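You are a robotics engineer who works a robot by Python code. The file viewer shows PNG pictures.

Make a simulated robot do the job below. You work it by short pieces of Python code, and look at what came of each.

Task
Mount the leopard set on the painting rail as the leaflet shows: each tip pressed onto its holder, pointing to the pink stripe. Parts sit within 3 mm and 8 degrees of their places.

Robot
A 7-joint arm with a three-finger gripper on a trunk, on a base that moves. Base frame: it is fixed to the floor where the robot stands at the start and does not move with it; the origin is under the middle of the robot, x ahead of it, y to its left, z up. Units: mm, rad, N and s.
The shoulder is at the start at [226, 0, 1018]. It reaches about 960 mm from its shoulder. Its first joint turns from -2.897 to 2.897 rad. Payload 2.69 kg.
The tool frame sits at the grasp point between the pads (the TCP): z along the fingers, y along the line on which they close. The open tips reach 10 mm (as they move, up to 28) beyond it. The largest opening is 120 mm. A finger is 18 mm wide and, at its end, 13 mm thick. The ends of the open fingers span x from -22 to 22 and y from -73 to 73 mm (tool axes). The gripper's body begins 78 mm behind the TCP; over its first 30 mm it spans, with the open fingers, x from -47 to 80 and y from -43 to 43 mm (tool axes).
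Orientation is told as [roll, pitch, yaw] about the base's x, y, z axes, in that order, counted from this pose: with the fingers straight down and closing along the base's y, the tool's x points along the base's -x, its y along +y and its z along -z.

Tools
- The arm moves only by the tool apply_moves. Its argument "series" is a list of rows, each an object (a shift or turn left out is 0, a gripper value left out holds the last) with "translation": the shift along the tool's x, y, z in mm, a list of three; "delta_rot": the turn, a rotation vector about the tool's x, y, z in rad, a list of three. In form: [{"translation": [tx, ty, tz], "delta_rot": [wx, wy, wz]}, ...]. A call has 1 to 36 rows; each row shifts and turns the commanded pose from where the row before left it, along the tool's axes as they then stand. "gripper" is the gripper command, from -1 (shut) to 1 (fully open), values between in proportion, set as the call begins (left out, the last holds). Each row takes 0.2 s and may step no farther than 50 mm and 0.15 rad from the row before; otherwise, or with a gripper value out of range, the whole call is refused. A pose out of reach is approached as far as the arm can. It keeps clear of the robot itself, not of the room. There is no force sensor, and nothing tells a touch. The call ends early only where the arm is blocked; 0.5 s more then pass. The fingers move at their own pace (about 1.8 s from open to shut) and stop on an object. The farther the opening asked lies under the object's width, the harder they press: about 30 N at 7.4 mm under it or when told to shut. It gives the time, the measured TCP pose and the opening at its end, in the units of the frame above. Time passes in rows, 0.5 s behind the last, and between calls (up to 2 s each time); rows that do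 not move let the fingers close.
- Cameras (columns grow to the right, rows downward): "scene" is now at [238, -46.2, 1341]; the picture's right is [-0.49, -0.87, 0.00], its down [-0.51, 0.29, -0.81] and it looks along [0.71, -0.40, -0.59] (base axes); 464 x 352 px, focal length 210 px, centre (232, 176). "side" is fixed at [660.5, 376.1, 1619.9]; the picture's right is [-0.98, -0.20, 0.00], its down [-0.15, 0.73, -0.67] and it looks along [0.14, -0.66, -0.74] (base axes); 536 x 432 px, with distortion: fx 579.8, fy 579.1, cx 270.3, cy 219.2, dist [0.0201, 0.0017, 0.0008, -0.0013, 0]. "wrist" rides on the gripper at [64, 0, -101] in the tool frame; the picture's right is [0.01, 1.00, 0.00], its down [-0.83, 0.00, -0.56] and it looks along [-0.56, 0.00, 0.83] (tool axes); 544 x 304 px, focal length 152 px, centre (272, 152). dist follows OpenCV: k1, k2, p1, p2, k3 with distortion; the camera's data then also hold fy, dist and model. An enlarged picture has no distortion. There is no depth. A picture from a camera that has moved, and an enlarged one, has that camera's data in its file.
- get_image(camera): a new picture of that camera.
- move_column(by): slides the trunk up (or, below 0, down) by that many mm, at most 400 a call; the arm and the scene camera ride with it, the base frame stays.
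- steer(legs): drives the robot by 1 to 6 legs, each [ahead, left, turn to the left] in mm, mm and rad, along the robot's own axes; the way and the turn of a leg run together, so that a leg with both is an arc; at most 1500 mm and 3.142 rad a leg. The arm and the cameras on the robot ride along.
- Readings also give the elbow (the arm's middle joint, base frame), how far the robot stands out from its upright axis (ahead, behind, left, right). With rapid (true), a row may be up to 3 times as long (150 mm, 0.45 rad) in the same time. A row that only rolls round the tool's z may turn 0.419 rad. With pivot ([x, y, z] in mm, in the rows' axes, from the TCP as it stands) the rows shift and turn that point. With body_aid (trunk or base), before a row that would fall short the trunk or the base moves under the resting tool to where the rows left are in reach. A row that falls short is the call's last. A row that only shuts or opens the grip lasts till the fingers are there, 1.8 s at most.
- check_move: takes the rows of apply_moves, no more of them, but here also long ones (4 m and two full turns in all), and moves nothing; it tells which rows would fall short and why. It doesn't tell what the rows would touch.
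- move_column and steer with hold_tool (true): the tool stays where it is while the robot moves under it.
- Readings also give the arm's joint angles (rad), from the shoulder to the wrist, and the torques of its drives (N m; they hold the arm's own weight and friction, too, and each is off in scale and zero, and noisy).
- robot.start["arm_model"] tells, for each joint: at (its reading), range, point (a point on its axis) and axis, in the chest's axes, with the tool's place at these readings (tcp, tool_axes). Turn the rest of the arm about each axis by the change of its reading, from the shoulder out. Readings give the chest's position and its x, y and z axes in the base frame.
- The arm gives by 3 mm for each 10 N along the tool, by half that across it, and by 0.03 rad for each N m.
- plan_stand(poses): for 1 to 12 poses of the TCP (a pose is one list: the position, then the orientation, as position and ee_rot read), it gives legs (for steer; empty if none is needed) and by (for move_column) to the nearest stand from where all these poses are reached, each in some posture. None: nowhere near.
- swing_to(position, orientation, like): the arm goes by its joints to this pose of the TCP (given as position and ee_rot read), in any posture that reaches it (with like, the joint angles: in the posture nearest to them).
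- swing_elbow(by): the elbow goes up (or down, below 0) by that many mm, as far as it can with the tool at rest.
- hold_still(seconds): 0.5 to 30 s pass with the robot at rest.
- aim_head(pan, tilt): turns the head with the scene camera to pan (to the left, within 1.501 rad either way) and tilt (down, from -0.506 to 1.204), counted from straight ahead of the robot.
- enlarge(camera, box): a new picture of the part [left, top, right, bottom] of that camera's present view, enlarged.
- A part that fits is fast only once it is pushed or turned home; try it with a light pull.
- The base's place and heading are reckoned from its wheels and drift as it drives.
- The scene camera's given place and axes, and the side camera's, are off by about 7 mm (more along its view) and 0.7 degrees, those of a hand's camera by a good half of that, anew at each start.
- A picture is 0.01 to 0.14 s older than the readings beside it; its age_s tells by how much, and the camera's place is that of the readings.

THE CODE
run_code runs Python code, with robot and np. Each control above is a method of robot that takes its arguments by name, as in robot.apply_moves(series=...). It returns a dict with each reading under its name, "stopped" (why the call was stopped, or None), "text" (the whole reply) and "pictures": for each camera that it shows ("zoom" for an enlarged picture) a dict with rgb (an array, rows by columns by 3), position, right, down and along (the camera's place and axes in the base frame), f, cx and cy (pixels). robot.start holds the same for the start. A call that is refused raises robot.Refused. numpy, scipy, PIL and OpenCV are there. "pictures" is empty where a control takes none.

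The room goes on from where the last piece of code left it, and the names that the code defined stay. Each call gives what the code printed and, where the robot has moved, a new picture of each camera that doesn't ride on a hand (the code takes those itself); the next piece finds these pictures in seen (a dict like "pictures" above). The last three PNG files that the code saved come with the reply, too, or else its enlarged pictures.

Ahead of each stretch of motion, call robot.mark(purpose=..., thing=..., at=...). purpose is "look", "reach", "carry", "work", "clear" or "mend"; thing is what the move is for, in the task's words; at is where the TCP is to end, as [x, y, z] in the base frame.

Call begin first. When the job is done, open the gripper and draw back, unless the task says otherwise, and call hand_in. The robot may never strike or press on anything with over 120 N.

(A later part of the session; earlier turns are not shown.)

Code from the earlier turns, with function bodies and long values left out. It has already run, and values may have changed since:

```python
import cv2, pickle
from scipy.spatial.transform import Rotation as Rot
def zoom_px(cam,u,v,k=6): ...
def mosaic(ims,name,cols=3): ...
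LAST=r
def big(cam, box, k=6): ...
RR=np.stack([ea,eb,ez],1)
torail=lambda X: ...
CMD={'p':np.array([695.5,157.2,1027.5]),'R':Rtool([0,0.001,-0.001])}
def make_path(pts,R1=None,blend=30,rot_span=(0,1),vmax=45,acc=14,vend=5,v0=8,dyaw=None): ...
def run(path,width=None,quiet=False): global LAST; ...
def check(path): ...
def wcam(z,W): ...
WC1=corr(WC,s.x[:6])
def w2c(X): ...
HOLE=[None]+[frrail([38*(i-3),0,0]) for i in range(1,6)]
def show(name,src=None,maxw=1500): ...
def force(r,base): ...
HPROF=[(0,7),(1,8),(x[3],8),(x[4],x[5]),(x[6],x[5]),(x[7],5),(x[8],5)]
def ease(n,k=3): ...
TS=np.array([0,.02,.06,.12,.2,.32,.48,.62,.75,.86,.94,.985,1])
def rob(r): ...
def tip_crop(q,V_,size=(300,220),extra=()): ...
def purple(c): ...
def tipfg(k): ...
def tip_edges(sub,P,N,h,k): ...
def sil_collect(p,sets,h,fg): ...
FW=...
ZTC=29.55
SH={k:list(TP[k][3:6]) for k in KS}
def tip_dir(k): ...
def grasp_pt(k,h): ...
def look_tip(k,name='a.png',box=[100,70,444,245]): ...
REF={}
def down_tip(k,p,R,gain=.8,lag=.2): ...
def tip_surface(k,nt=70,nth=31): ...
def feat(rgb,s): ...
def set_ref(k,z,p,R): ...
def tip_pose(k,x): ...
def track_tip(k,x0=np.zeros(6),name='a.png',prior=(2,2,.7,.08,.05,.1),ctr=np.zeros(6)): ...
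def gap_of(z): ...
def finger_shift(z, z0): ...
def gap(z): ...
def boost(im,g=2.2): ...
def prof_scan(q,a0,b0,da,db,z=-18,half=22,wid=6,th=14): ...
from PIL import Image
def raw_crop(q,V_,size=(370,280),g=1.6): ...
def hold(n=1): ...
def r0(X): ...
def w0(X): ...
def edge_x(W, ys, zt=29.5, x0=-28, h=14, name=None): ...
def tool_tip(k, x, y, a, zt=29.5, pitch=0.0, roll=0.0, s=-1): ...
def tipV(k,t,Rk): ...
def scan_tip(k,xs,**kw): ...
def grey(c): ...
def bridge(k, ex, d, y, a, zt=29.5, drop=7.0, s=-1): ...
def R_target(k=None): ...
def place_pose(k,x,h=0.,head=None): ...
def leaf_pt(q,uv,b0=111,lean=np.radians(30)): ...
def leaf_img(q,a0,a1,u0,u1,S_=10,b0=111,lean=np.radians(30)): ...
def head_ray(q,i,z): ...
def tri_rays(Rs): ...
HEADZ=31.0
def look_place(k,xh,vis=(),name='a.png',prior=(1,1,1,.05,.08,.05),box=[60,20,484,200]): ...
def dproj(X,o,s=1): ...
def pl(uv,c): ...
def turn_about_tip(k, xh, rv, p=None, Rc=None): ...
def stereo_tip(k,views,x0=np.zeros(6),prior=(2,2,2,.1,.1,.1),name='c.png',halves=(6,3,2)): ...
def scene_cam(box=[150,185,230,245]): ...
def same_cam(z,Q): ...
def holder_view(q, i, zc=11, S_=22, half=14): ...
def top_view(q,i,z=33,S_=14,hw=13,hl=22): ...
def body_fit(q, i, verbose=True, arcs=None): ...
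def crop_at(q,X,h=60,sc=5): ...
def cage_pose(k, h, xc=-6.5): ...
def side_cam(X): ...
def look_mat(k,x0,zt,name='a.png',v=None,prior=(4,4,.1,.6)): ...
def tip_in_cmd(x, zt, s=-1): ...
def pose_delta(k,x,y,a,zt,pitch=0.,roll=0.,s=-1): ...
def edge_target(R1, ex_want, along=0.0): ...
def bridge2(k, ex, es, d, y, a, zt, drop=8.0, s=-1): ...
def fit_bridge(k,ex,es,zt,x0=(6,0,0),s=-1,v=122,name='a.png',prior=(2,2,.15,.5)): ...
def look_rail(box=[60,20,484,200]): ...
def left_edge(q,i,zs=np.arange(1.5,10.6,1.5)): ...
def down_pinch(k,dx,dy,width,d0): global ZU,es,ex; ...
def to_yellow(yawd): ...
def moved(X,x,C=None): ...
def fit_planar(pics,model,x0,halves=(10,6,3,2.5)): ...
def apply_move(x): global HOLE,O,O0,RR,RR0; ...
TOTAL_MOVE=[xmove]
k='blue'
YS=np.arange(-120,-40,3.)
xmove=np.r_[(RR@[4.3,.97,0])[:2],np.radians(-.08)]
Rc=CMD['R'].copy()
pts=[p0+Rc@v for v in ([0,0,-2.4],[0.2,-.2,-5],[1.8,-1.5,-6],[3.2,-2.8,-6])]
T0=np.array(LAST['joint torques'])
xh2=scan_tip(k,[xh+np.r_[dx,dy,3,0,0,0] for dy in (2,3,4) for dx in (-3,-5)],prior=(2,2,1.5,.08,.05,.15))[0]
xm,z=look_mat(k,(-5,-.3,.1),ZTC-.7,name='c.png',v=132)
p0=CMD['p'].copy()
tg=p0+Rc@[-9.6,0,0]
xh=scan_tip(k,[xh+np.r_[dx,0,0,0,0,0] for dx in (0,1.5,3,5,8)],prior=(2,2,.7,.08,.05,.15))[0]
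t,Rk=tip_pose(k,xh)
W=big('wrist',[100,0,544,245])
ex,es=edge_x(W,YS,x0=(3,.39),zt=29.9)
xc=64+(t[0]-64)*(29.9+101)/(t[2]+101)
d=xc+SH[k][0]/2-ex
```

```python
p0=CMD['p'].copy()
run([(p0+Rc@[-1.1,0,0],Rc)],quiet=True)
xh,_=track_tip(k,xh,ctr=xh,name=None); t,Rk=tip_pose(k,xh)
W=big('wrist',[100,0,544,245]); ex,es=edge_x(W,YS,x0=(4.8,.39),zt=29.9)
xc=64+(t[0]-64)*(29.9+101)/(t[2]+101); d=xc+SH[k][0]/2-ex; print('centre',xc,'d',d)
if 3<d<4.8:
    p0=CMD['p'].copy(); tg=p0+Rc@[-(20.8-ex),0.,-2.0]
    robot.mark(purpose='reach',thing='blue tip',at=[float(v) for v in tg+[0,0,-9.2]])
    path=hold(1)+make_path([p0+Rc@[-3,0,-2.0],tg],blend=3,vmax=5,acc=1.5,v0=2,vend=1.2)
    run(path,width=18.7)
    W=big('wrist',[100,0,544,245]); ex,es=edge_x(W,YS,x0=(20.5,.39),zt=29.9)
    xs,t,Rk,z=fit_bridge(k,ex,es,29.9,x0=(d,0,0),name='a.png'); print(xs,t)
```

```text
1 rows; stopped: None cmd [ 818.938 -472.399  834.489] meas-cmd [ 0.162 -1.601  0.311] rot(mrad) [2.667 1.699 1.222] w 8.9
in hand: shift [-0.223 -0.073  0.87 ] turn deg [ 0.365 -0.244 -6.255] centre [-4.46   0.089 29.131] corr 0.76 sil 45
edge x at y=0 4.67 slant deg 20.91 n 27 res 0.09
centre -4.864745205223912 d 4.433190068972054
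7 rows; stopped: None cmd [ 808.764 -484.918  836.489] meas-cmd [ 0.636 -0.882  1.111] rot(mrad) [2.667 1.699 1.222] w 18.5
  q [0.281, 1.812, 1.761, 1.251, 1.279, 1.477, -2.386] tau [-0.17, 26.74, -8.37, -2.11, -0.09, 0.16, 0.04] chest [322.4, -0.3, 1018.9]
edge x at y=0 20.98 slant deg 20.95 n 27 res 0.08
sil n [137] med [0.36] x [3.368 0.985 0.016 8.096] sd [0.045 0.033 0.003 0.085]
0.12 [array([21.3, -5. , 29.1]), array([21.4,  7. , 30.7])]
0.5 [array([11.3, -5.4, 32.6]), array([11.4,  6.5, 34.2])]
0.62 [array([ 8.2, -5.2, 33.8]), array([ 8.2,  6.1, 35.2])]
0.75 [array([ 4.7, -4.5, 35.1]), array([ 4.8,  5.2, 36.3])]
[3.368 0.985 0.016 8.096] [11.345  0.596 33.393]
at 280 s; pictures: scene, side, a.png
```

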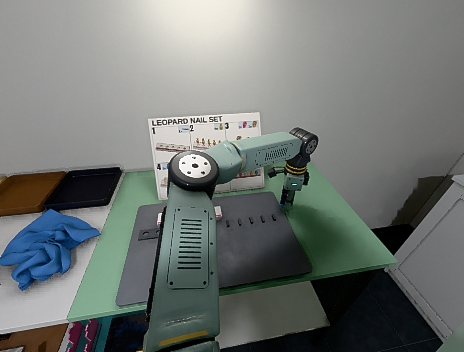

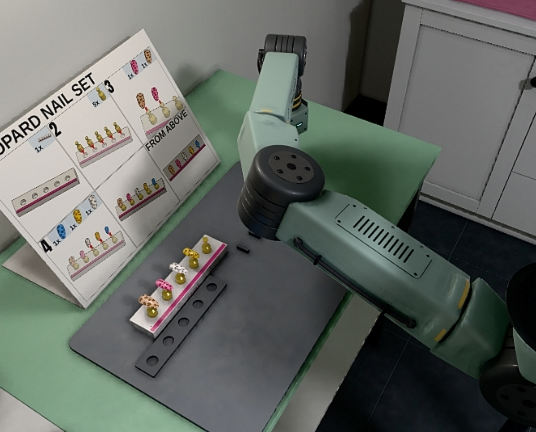

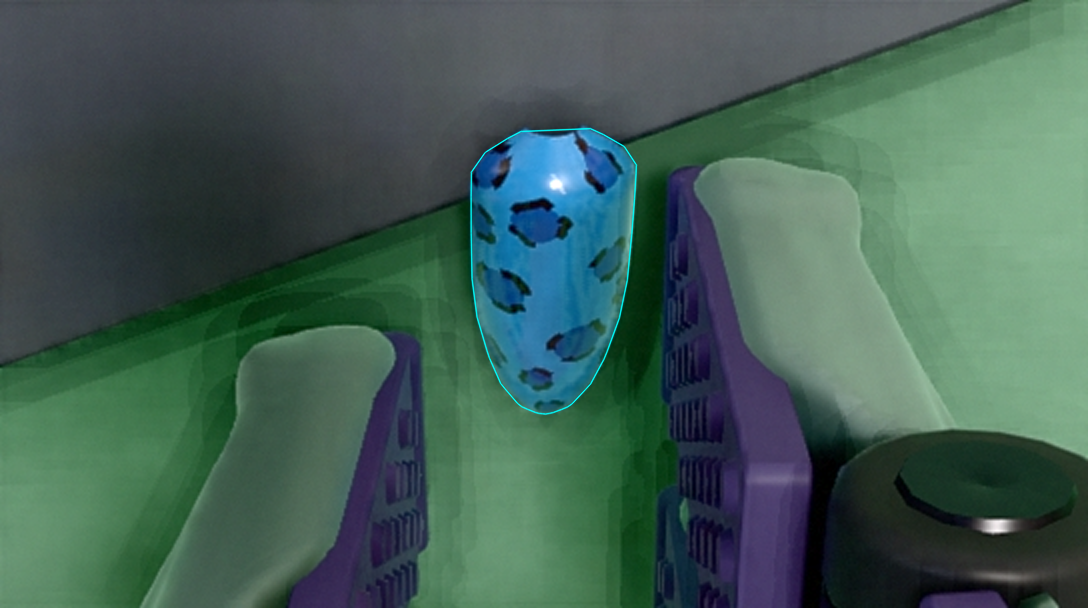

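```python
T0=np.array(LAST['joint torques'])
ok=down_pinch(k,0.6,0.3,12.2-3.4,3.3); print(ok,force(LAST,T0).round(1),REF[k]['t'])
```

```text
5 rows; stopped: None cmd [ 809.375 -484.641  827.289] meas-cmd [ 0.825 -1.759  1.311] rot(mrad) [2.667 1.699 1.222] w 18.5
dz [ 0.8 -0.6 -9. ]
edge x at y=0 19.97 slant deg 20.94 n 27 res 0.07
sil n [139] med [0.35] x [3.326 0.341 0.016 8.087] sd [0.044 0.033 0.003 0.078]
0.12 [array([20. , -5.7, 20.7]), array([20.1,  6.4, 22.3])]
0.5 [array([10. , -6. , 24.2]), array([10.1,  5.9, 25.8])]
0.62 [array([ 6.9, -5.8, 25.4]), array([ 6.9,  5.5, 26.8])]
0.75 [array([ 3.4, -5.2, 26.7]), array([ 3.5,  4.5, 27.9])]
NOT PINCHED
False [ 0.1 -0.3 -1.5] [-4.238  0.162 28.261]
at 282 s; pictures: scene, side, c.png
```

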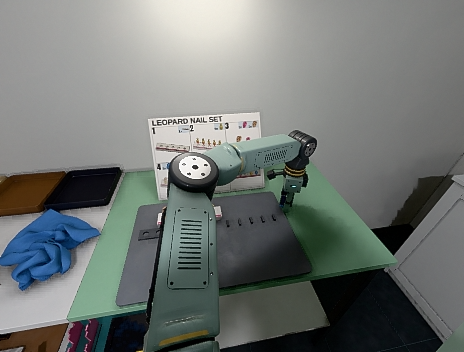

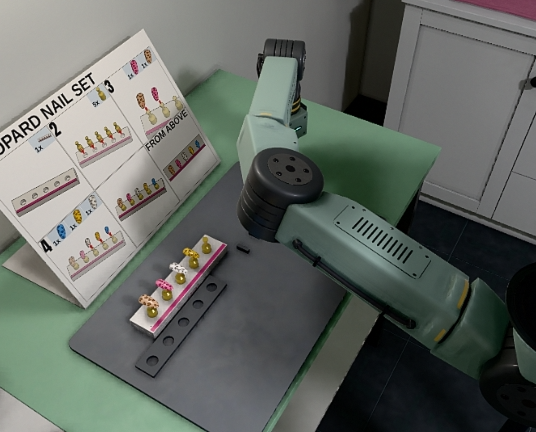

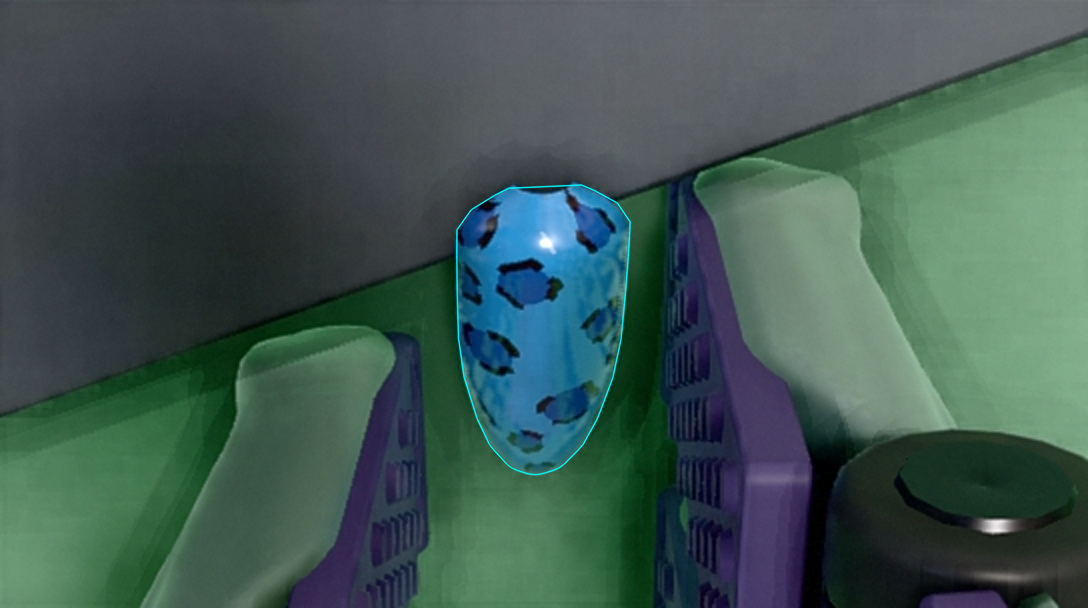

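```python
run(hold(1),width=8.8,quiet=True)
W=big('wrist',[100,0,544,245]); ex,es=edge_x(W,YS,x0=(20,es),zt=21.5)
xs,t,Rk,z=fit_bridge(k,ex,es,21.5,x0=(3.3,0,0),name='a.png',prior=(2,2,.15,.15)); ZU=122; REF[k]=dict(z=z,t=t,R=Rk); print(xs,t)
```

```text
1 rows; stopped: None cmd [ 809.375 -484.641  827.289] meas-cmd [-0.475 -1.159  0.811] rot(mrad) [2.667 1.699 1.222] w 11.6
edge x at y=0 20.54 slant deg 21.0 n 27 res 0.08
sil n [75] med [0.41] x [ 1.657 -1.386 -0.112  7.779] sd [0.053 0.052 0.004 0.082]
0.12 [array([17.7, -7.2, 21.6]), array([19.2,  4.8, 22.4])]
0.5 [array([ 7.6, -6.1, 24.7]), array([ 9.1,  5.7, 25.6])]
0.62 [array([ 4.5, -5.5, 25.7]), array([ 5.8,  5.7, 26.5])]
0.75 [array([ 1.1, -4.4, 26.9]), array([ 2.3,  5.3, 27.6])]
[ 1.657 -1.386 -0.112  7.779] [ 8.331 -0.208 25.144]
at 282 s; pictures: scene, side, a.png
```

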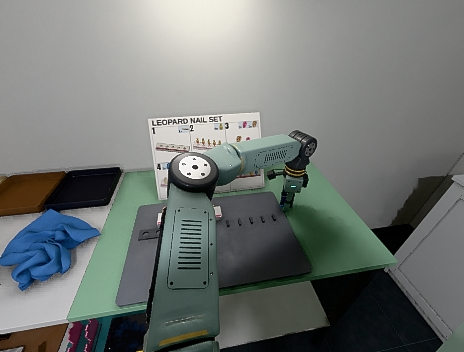

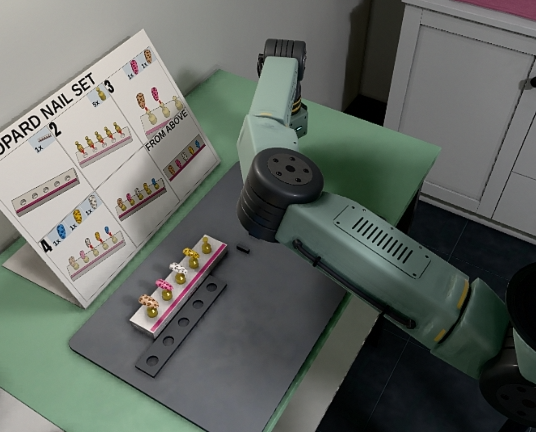

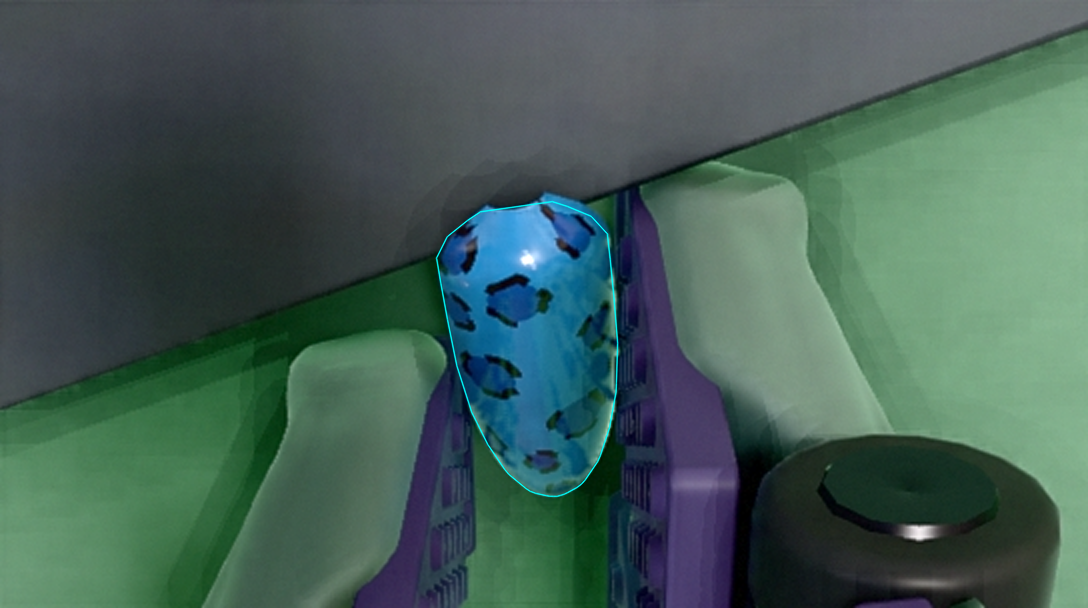

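```python
im=np.array(Image.open('c.png').convert('RGB')).astype(float); print(im.shape,z['rgb'].shape)
cy_=((im[...,0]<30)&(im[...,1]>240)&(im[...,2]>240)).astype(np.uint8)
im=cv2.inpaint(im.astype(np.uint8),cv2.dilate(cy_,np.ones((2,2),np.uint8)),2,cv2.INPAINT_TELEA).astype(float)
im=255*(im/255.)**(1/.85)/1.5; im=cv2.resize(im,z['rgb'].shape[1::-1],interpolation=cv2.INTER_AREA)
zpre=dict(z); zpre['rgb']=im.astype(np.uint8)
tpre,Rpre=bridge2(k,19.97,np.tan(np.radians(20.94)),3.326,.341,.016,21.5,8.087)
REFB=dict(REF[k]); REF[k]=dict(z=zpre,t=tpre,R=Rpre)
x_=np.r_[REFB['t']-tpre,Rot.from_matrix(REFB['R']@Rpre.T).as_rotvec()]; print(x_)
xh=scan_tip(k,[x_+np.r_[0,0,dz,rx,0,0] for dz in (0,-1) for rx in (-.12,0,.12)],prior=(2,2,1.5,.15,.1,.15))[0]
t,Rk=tip_pose(k,xh); print(t,Rot.from_matrix(Rk@np.diag([-1,1,-1.]).T).as_euler('xyz',degrees=True),'pre',tpre,Rot.from_matrix(Rpre@np.diag([-1,1,-1.]).T).as_euler('xyz',degrees=True))
L_,Wd_,_=SH[k]
for tt in (0,.12,.4,.5,.62,.75,1): print(tt,[(t+Rk@[(tt-.5)*L_,sg*np.interp(tt,TS,FW)*Wd_/2,0]).round(1) for sg in(-1,1)])
```

```text
(608, 1088, 3) (304, 544, 3)
[-1.727 -0.151  0.147 -0.062 -0.032 -0.12 ]
in hand: shift [-0.818 -0.041 -1.47 ] turn deg [ 3.817 -2.344 -9.117] centre [ 9.24  -0.099 23.527] corr 0.86 sil 82
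[ 9.24  -0.099 23.527] [12.103 16.954 -5.58 ] pre [10.058 -0.058 24.997] [ 8.023 19.186  2.275]
0 [array([22.1, -3.8, 19. ]), array([22.9,  1. , 20. ])]
0.12 [array([18.4, -7. , 19.2]), array([20.3,  4.8, 21.6])]
0.4 [array([11. , -6.2, 21.5]), array([12.8,  5.5, 23.9])]
0.5 [array([ 8.3, -5.9, 22.3]), array([10.2,  5.7, 24.7])]
0.62 [array([ 5.2, -5.3, 23.4]), array([ 6.9,  5.7, 25.6])]
0.75 [array([ 1.8, -4.2, 24.6]), array([ 3.4,  5.3, 26.5])]
1 [array([-4.1,  1.1, 27.6]), array([-4. ,  1.3, 27.6])]
at 282 s; pictures: a.png
```

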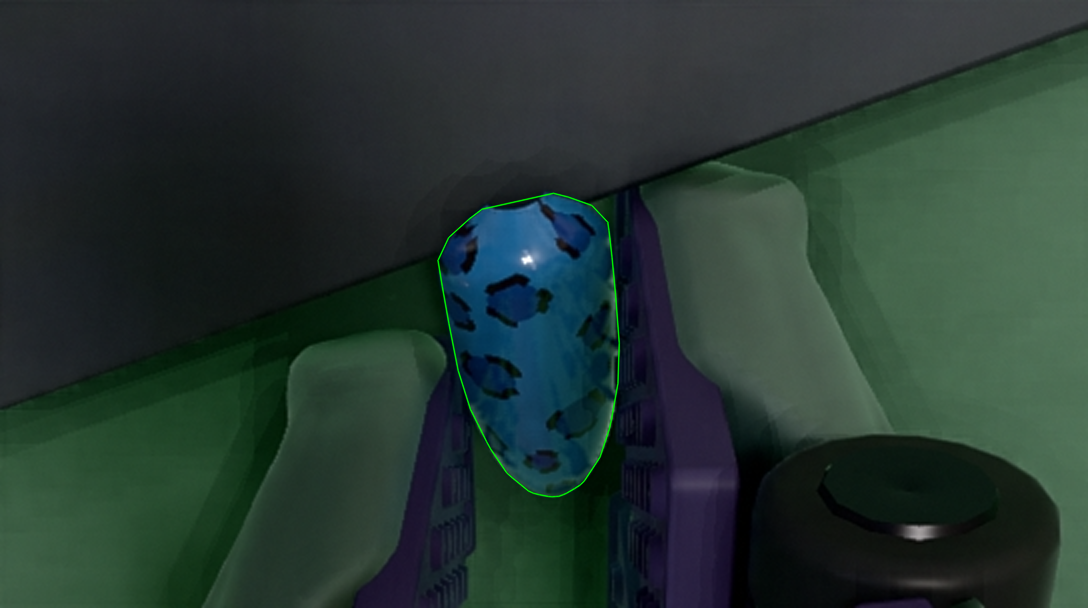

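```python
REF[k]=dict(z=wcam(zoom_px('wrist',270,122),WC1),t=t,R=Rk); xh=np.zeros(6)
OFF=np.array([4.2,-7.5,-3.5]); pt,Rt=place_pose(k,xh,7,head=HOLE[5]+RR@[-.5,0,HEADZ])
robot.mark(purpose='carry',thing='blue tip',at=[float(v) for v in w2c(pt)])
run(make_path([CMD['p']+[0,0,7]],vmax=3,acc=1,v0=1.5,vend=1.5),quiet=True)
xh,_=track_tip(k,xh,ctr=xh,name='a.png',prior=(1,1,1,.08,.08,.08)); print(xh)
print(Rot.from_matrix(Rt).as_euler('xyz',degrees=True), RR.T@Rt[:,2], torail(pt))
```

```text
4 rows; stopped: None cmd [ 809.375 -484.641  834.289] meas-cmd [ 0.325 -0.759  1.111] rot(mrad) [2.667 1.699 1.222] w 11.6
in hand: shift [-0.086  0.019  0.053] turn deg [ 0.12  -0.564 -0.1  ] centre [ 9.153 -0.08  23.58 ] corr 0.97 sil 80
[-0.086  0.019  0.053  0.002 -0.01  -0.002]
[165.815  15.271 -28.404] [ 0.201 -0.292 -0.935] [69.437 -1.945 62.462]
at 284 s; pictures: scene, side, a.png
```

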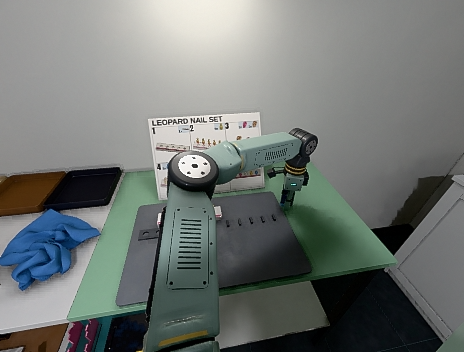

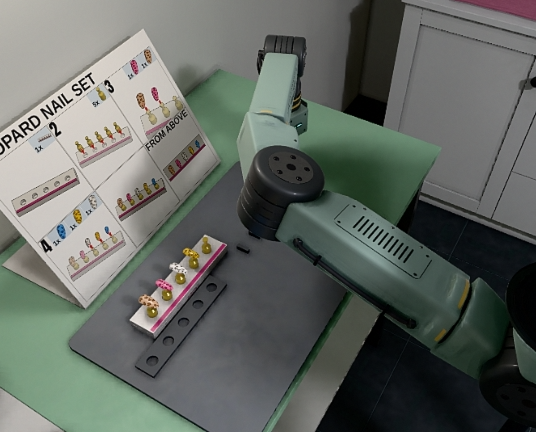

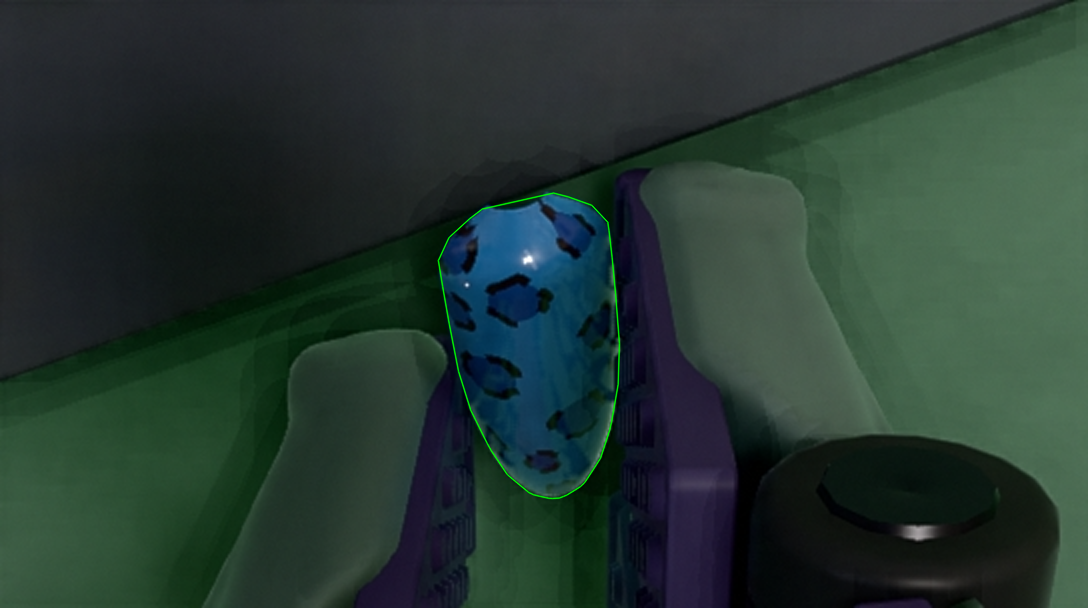

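```python
print(HPROF)
pt,Rt=place_pose(k,xh,9,head=HOLE[5]+RR@[-.9,0,HEADZ]); tg=w2c(pt)
up=CMD['p']+[0,0,36]
mid=.5*(CMD['p']+tg); mid[2]=tg[2]+30
via2=tg+[0,0,22]
path=make_path([up,mid,via2,tg],R1=Rt,blend=[25,60,16],rot_span=(.08,.85),vmax=40,acc=8,v0=3,vend=3)
for p_,R_ in path: print(torail(p_+OFF+R_@REF[k]['t']).round(1), torail(p_+OFF+R_@[0,-19,29]).round(1))
c_=check(path); print(c_)
if c_.startswith('every'):
    robot.mark(purpose='carry',thing='blue tip',at=[float(v) for v in tg])
    run(path); T0=np.array(LAST['joint torques'])
    xh,e,re,Q,p,R,W=look_place(k,xh,name='a.png',box=[20,20,444,200]); print(xh)
    Image.fromarray(boost(W['rgb'],1.3)).save('b.png'); show('b.png')
    S0=scene_cam([150,185,240,245]); L0=left_edge(S0,5); print(L0.round(2).T); mosaic([crop_at(S0,HOLE[5]+[0,0,24])],'c.png',1)
```

```text
[(0, 7), (1, 8), (np.float64(19.943943901676572), 8), (np.float64(24.266944086505067), np.float64(3.1840201947158664)), (np.float64(33.46464641704791), np.float64(3.1840201947158664)), (np.float64(37.38667499392925), 5), (np.float64(40.098436536242765), 5)]
[335.2   4.5 -11. ] [337.4 -16.4 -16.5]
[335.2   4.5  -0.7] [337.4 -16.4  -6.2]
[330.6   4.5  16.1] [332.6 -16.4  10.7]
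[313.6   4.8  30. ] [313.9 -16.3  24.7]
[292.8   5.1  37.5] [291.  -15.9  32.4]
[273.    5.4  44.8] [268.7 -15.3  39.7]
[255.2   5.4  51.3] [248.6 -14.6  46.3]
[238.2   5.3  56.8] [229.2 -13.8  51.7]
[221.2   5.1  61. ] [210.1 -12.9  55.8]
[203.7   4.6  64.1] [190.7 -11.9  58.6]
[185.4   3.9  66.1] [170.6 -10.9  60.2]
[165.3   3.   66.8] [148.9  -9.9  60.5]
[141.8   1.9  65.8] [124.2  -8.9  59. ]
[114.4   0.8  64.3] [95.9 -8.2 57.1]
[89.4  0.3 62.8] [70.9 -8.3 55.5]
[76.1  0.1 53. ] [57.5 -8.5 45.7]
[75.1  0.1 42.8] [56.5 -8.5 35.5]
[75.1  0.1 40. ] [56.5 -8.5 32.7]
every row is in reach
18 rows; stopped: None cmd [ 896.034 -223.654  888.982] meas-cmd [ 2.266 -0.746  2.218] rot(mrad) [4.312 4.997 2.02 ] w 11.6
  q [-0.36, 1.695, 1.475, 1.395, 1.11, 1.763, -0.642] tau [-0.15, 24.27, -8.93, 0.34, -0.62, 0.1, -0.04] chest [321.0, -0.1, 1016.4]
pnp n 217 inl 202 med 0.21 c [-1.705  0.904 -0.383] [-1.775 -6.497 -5.934] sd [0.168 0.379 0.288] [1.885 1.193 0.846]
tool [ 900.24 -230.01  886.2 ] minus cmd [ 4.2  -6.36 -2.78] minus meas [ 1.94 -5.61 -5.  ]
in hand: shift [-0.001  0.023  0.031] turn deg [ 0.308 -0.258 -0.008] centre [ 9.238 -0.076 23.559] corr 0.77 sil 45
>> tip minus seat (a,b,z) [-2.03 -0.29  9.7 ] rot err deg [ 0.38  0.29 -0.29]
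[-0.001  0.023  0.031  0.005 -0.004 -0.   ]
pnp n 432 inl 427 med 0.09 c [1.189 5.046 0.385] [-5.388  1.641 -5.554] sd [0.807 1.197 0.891] [1.346 1.564 1.106]
[[-8.18 -8.12 -8.12 -8.08 -8.12 -8.16 -8.12]
 [ 6.96  7.    6.88  6.8   6.84  6.9   6.88]]
at 288 s; pictures: scene, side, a.png, b.png, c.png
```

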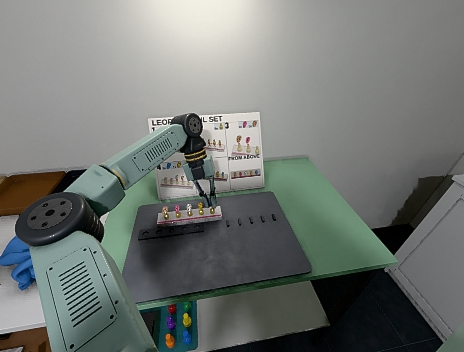

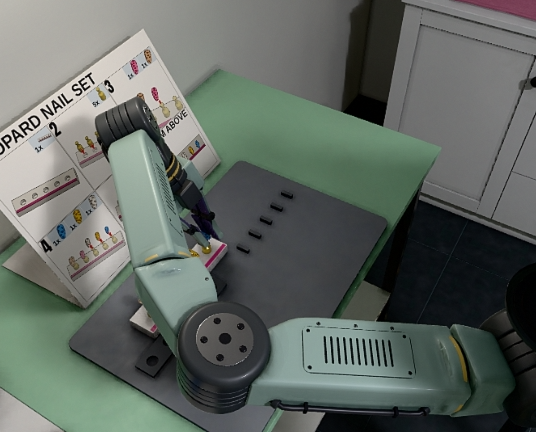

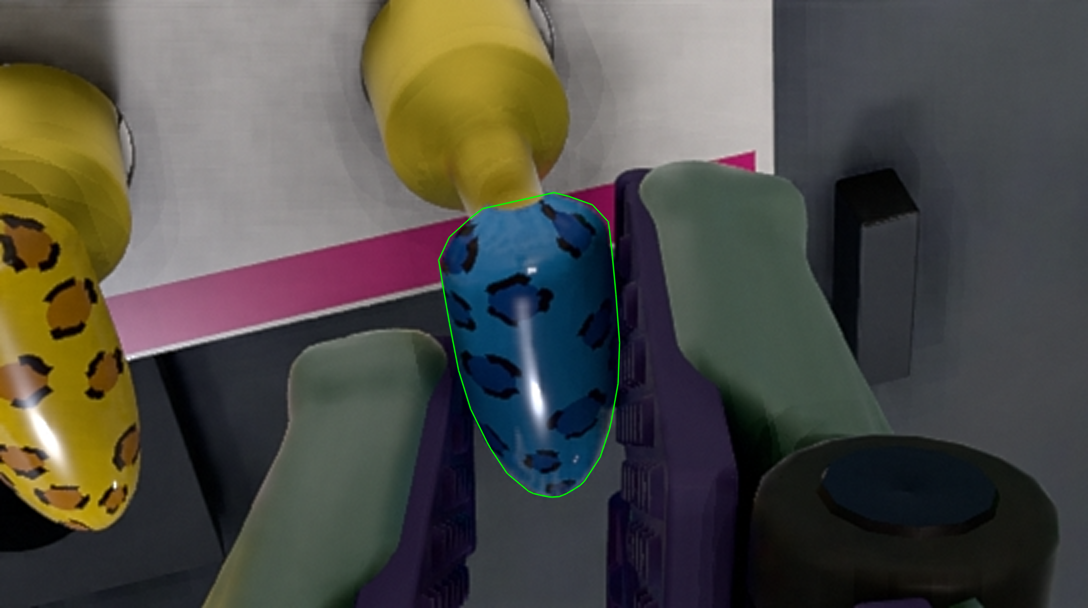

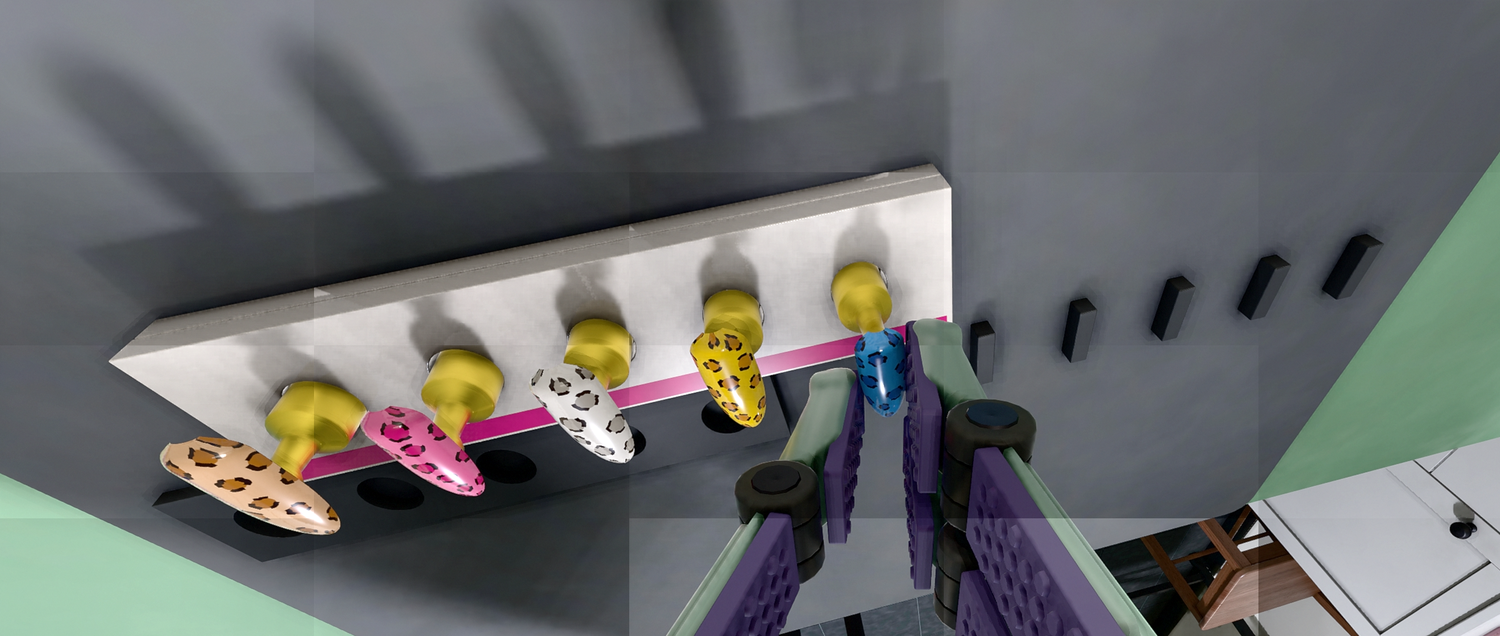

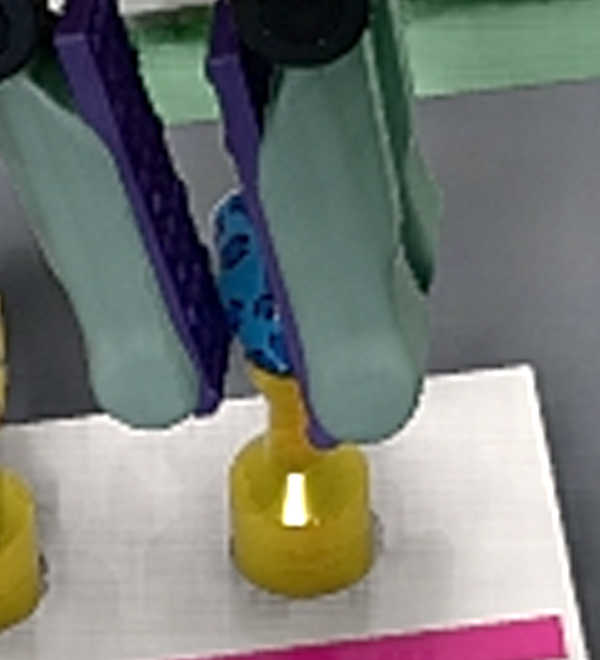

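```python
tg=CMD['p']+RR@np.array([.25,0,-5.2])
robot.mark(purpose='carry',thing='blue tip',at=[float(v) for v in tg])
run(make_path([tg],vmax=3,acc=1,v0=1.8,vend=1.2),width=6.4); T0=np.array(LAST['joint torques'])
xh,e,re,Q,p,R,W=look_place(k,xh,name='a.png',box=[20,20,444,200]); print(xh)
S1=scene_cam([150,185,240,245]); print(left_edge(S1,5).round(2).T); mosaic([crop_at(S1,HOLE[5]+[0,0,24])],'c.png',1)
```

```text
4 rows; stopped: None cmd [ 895.952 -223.89   883.782] meas-cmd [ 1.848 -1.51   0.418] rot(mrad) [-0.808 -2.469 -0.722] w 10.6
  q [-0.365, 1.688, 1.478, 1.408, 1.119, 1.749, -0.646] tau [-0.36, 23.36, -8.74, 0.3, -0.52, 0.06, 0.03] chest [321.0, 0.0, 1016.4]
pnp n 205 inl 194 med 0.22 c [-1.95   0.415  1.377] [ 0.691 -5.871 -4.212] sd [0.167 0.386 0.31 ] [1.988 1.241 0.854]
tool [ 899.41 -231.46  881.08] minus cmd [ 3.46 -7.57 -2.71] minus meas [ 1.61 -6.06 -3.12]
in hand: shift [-0.031  0.044  0.022] turn deg [ 3.77  -0.253  1.607] centre [ 9.209 -0.056 23.55 ] corr 0.82 sil 42
>> tip minus seat (a,b,z) [-0.37 -0.46  4.62] rot err deg [ 1.67  3.12 -2.74]
[-0.031  0.044  0.022  0.066 -0.004  0.028]
pnp n 428 inl 427 med 0.09 c [1.242 5.177 0.392] [-5.646  1.691 -5.733] sd [0.807 1.196 0.891] [1.348 1.563 1.105]
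[[-8.02 -7.94 -7.9  -7.82 -7.9  -8.24 -8.4 ]
 [ 7.02  7.08  7.04  7.02  7.08  7.2   2.1 ]]
at 289 s; pictures: scene, side, a.png, c.png
```

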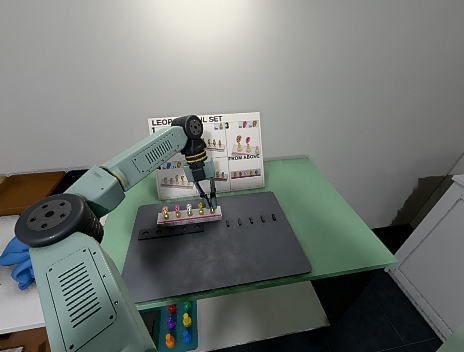

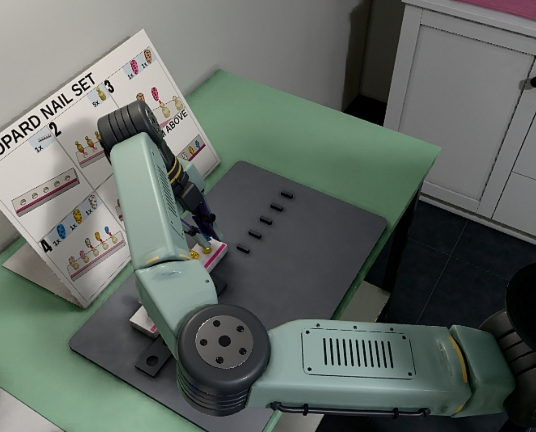

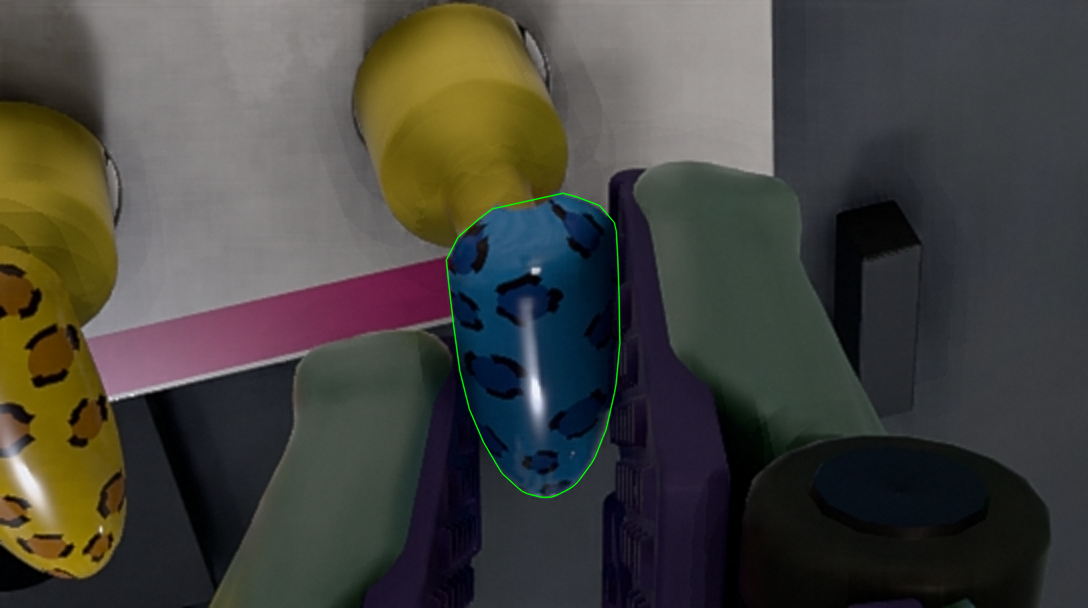

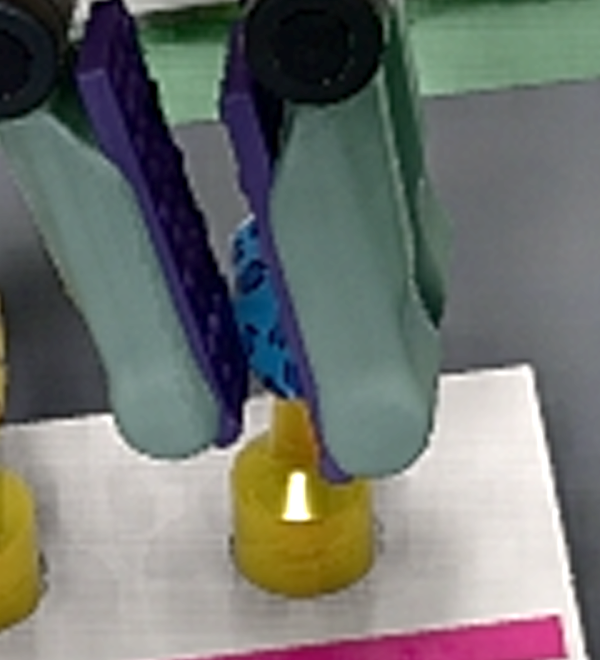

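```python
def rel5(v): return (torail(p+R@np.array(v,float))-[76-.6,0,HEADZ]).round(2)
for v in ([9,-5.3,27],[6,-5.3,27],[3,-5.3,27],[0,-5.3,27],[9,-5.3,24],[9,-5.3,22],[4,5.3,27],[9,5.3,27],[13,5.3,27],[9,5.3,24.7],[6,5.3,25.6]): print(v,rel5(v))
V2=side_cam(HOLE[5]+[0,0,25]); mosaic([crop_at(V2,HOLE[5]+[0,0,24],h=70,sc=5)],'b.png',1)
xh,_=track_tip(k,xh,ctr=xh,name=None)
```

```text
[9, -5.3, 27] [-4.18 -1.08  0.19]
[6, -5.3, 27] [-4.66 -3.95  0.93]
[3, -5.3, 27] [-5.14 -6.81  1.67]
[0, -5.3, 27] [-5.62 -9.68  2.41]
[9, -5.3, 24] [-4.78 -0.25  3.01]
[9, -5.3, 22] [-5.18  0.3   4.89]
[4, 5.3, 27] [ 5.27 -6.93  3.92]
[9, 5.3, 27] [ 6.07 -2.15  2.69]
[13, 5.3, 27] [6.71 1.68 1.7 ]
[9, 5.3, 24.7] [ 5.61 -1.51  4.85]
[6, 5.3, 25.6] [ 5.31 -4.63  4.74]
pnp n 52 inl 52 med 0.05 c [-0.538  0.48   0.533] [-0.407 -0.369 -0.276] sd [1.533 1.594 1.712] [1.576 1.799 1.676]
in hand: shift [-0.035  0.03   0.032] turn deg [ 4.039 -0.308  1.519] centre [ 9.204 -0.069 23.559] corr 0.81 sil 42
at 289 s; pictures: b.png
```

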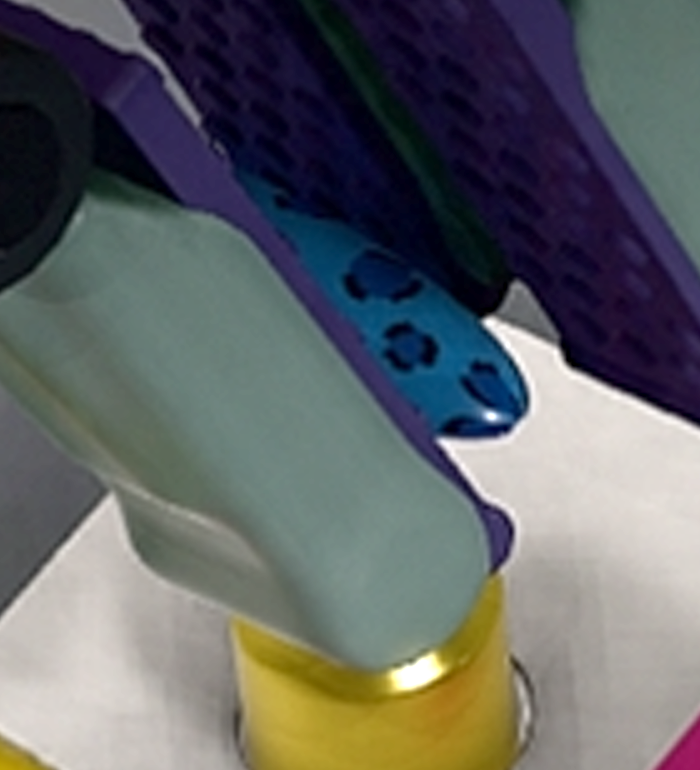

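```python
rv=RR@np.radians([-1.0,-.6,2.0]); pc,Rn=turn_about_tip(k,xh,rv)
m1=pc+RR@[-.8,0,.2]; tg=m1+[0,0,-2.3]
robot.mark(purpose='carry',thing='blue tip',at=[float(v) for v in tg])
run([(m1,Rn),(m1+[0,0,-.5],Rn),(m1+[0,0,-1.4],Rn),(tg,Rn)]); print('F',force(LAST,T0).round(1))
xh,e,re,Q,p,R,W=look_place(k,xh,name='a.png',box=[20,20,444,200]); print(xh)
for v in ([9,-5.3,27],[9,-5.3,24],[9,5.3,27],[13,5.3,27],[9,5.3,24.7]): print(v,rel5(v))
S1=scene_cam([150,185,240,245]); print(left_edge(S1,5).round(2).T); mosaic([crop_at(S1,HOLE[5]+[0,0,24])],'c.png',1)
```

```text
4 rows; stopped: None cmd [ 896.471 -223.028  881.652] meas-cmd [-1.371 -1.272  1.448] rot(mrad) [ 4.873 -4.998  1.152] w 10.6
  q [-0.37, 1.681, 1.48, 1.403, 1.108, 1.745, -0.672] tau [-0.5, 23.46, -8.7, 0.27, -0.56, 0.1, -0.04] chest [321.0, 0.0, 1016.4]
F [-0.1  0.2  0.2]
pnp n 205 inl 186 med 0.24 c [ 0.844  0.879 -0.158] [ 0.954 -3.533 -6.739] sd [0.168 0.396 0.296] [2.007 1.21  0.895]
tool [ 899.35 -229.64  878.64] minus cmd [ 2.88 -6.61 -3.01] minus meas [ 4.25 -5.34 -4.46]
in hand: shift [-0.056  0.021 -0.019] turn deg [ 4.554 -0.43   1.677] centre [ 9.184 -0.078 23.508] corr 0.81 sil 38
>> tip minus seat (a,b,z) [-2.05 -1.38  2.21] rot err deg [ 0.49  3.58 -1.12]
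[-0.056  0.021 -0.019  0.079 -0.008  0.029]
[9, -5.3, 27] [-5.78 -2.22 -2.26]
[9, -5.3, 24] [-6.43 -1.36  0.54]
[9, 5.3, 27] [ 4.48 -2.89  0.3 ]
[13, 5.3, 27] [ 4.99  0.93 -0.76]
[9, 5.3, 24.7] [ 3.99 -2.23  2.45]
pnp n 425 inl 424 med 0.09 c [1.307 4.835 0.471] [-5.259  1.839 -5.508] sd [0.816 1.207 0.899] [1.362 1.579 1.112]
[[-8.28 -8.36 -8.46 -8.72 -9.24 -9.38 -9.32]
 [ 7.04  6.86  6.72  6.74  6.46  1.42  1.34]]
at 290 s; pictures: scene, side, a.png, c.png
```

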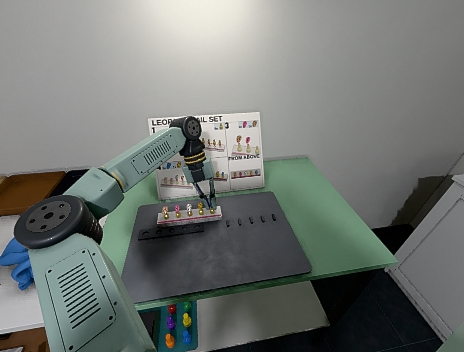

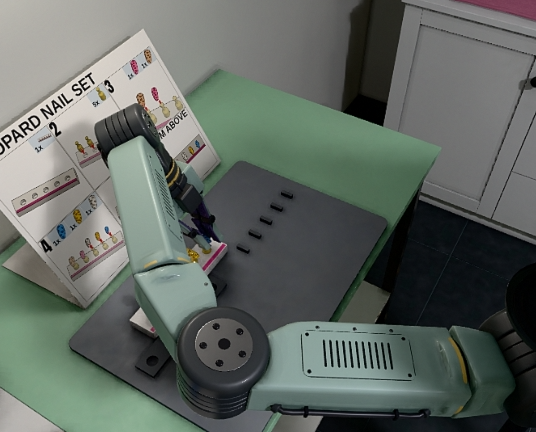

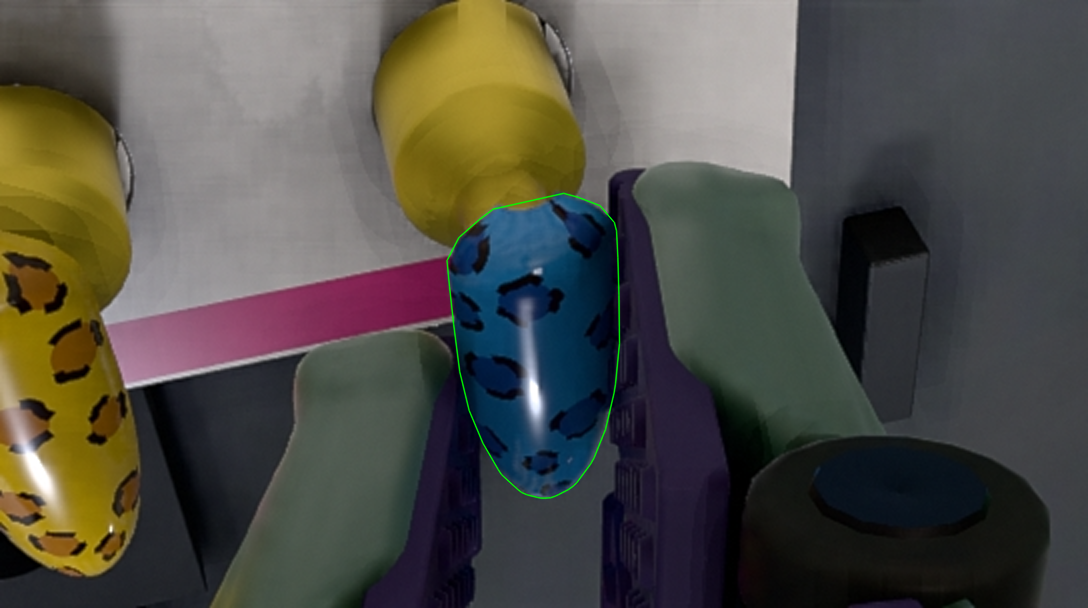

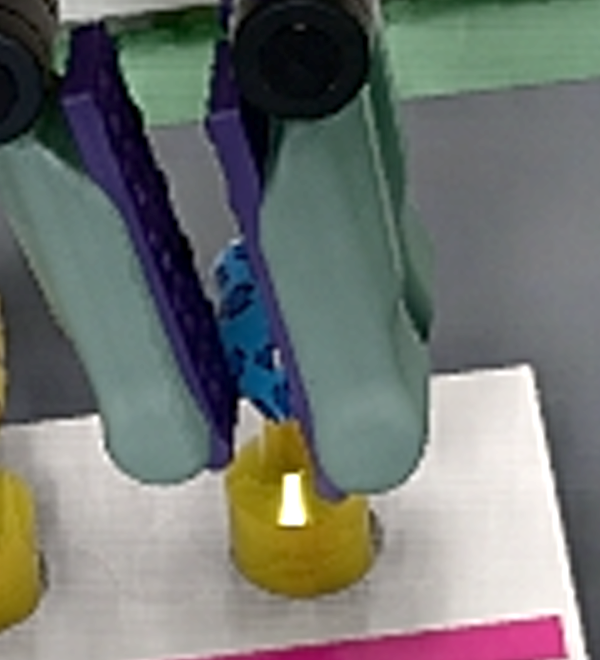

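```python
Rc=CMD['R'].copy(); m1=CMD['p']+RR@[.55,.45,-.3]; tg=m1+RR@[.15,0,-1.0]
run([(m1,Rc),(tg,Rc)]); print('F',force(LAST,T0).round(1))
xh,e,re,Q,p,R,W=look_place(k,xh,name='a.png',box=[20,20,444,200]); print(xh)
S1=scene_cam([150,185,240,245]); print(left_edge(S1,5).round(2).T); mosaic([crop_at(S1,HOLE[5]+[0,0,24])],'c.png',1)
```

```text
2 rows; stopped: None cmd [ 896.667 -223.836  880.352] meas-cmd [-0.467 -1.064  2.348] rot(mrad) [ 3.144 -4.142 -0.313] w 9.5
  q [-0.367, 1.681, 1.482, 1.4, 1.108, 1.745, -0.67] tau [-0.22, 22.29, -7.95, 0.4, -0.36, 0.04, -0.04] chest [320.8, 0.0, 1016.5]
F [-0.2 -0.1 -2.4]
pnp n 202 inl 186 med 0.2 c [ 0.102  0.06  -0.041] [ 2.16  -3.873 -5.584] sd [0.166 0.362 0.275] [1.834 1.125 0.845]
tool [ 899.71 -231.07  878.35] minus cmd [ 3.04 -7.23 -2.  ] minus meas [ 3.51 -6.17 -4.35]
in hand: shift [0.04  0.15  0.145] turn deg [18.541 -4.745 -1.244] centre [ 9.279  0.051 23.672] corr 0.57 sil 30
>> tip minus seat (a,b,z) [-0.63 -0.54  1.78] rot err deg [-2.32 18.06 -3.14]
[ 0.04   0.15   0.145  0.324 -0.083 -0.022]
pnp n 429 inl 427 med 0.09 c [1.201 5.096 0.302] [-5.515  1.588 -5.621] sd [0.805 1.186 0.891] [1.337 1.563 1.096]
[[-7.96 -7.9  -7.9  -7.98 -8.3  -8.5  -8.54]
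 [ 7.18  7.16  7.12  7.2   7.2   2.12  1.96]]
at 291 s; pictures: scene, side, a.png, c.png
```

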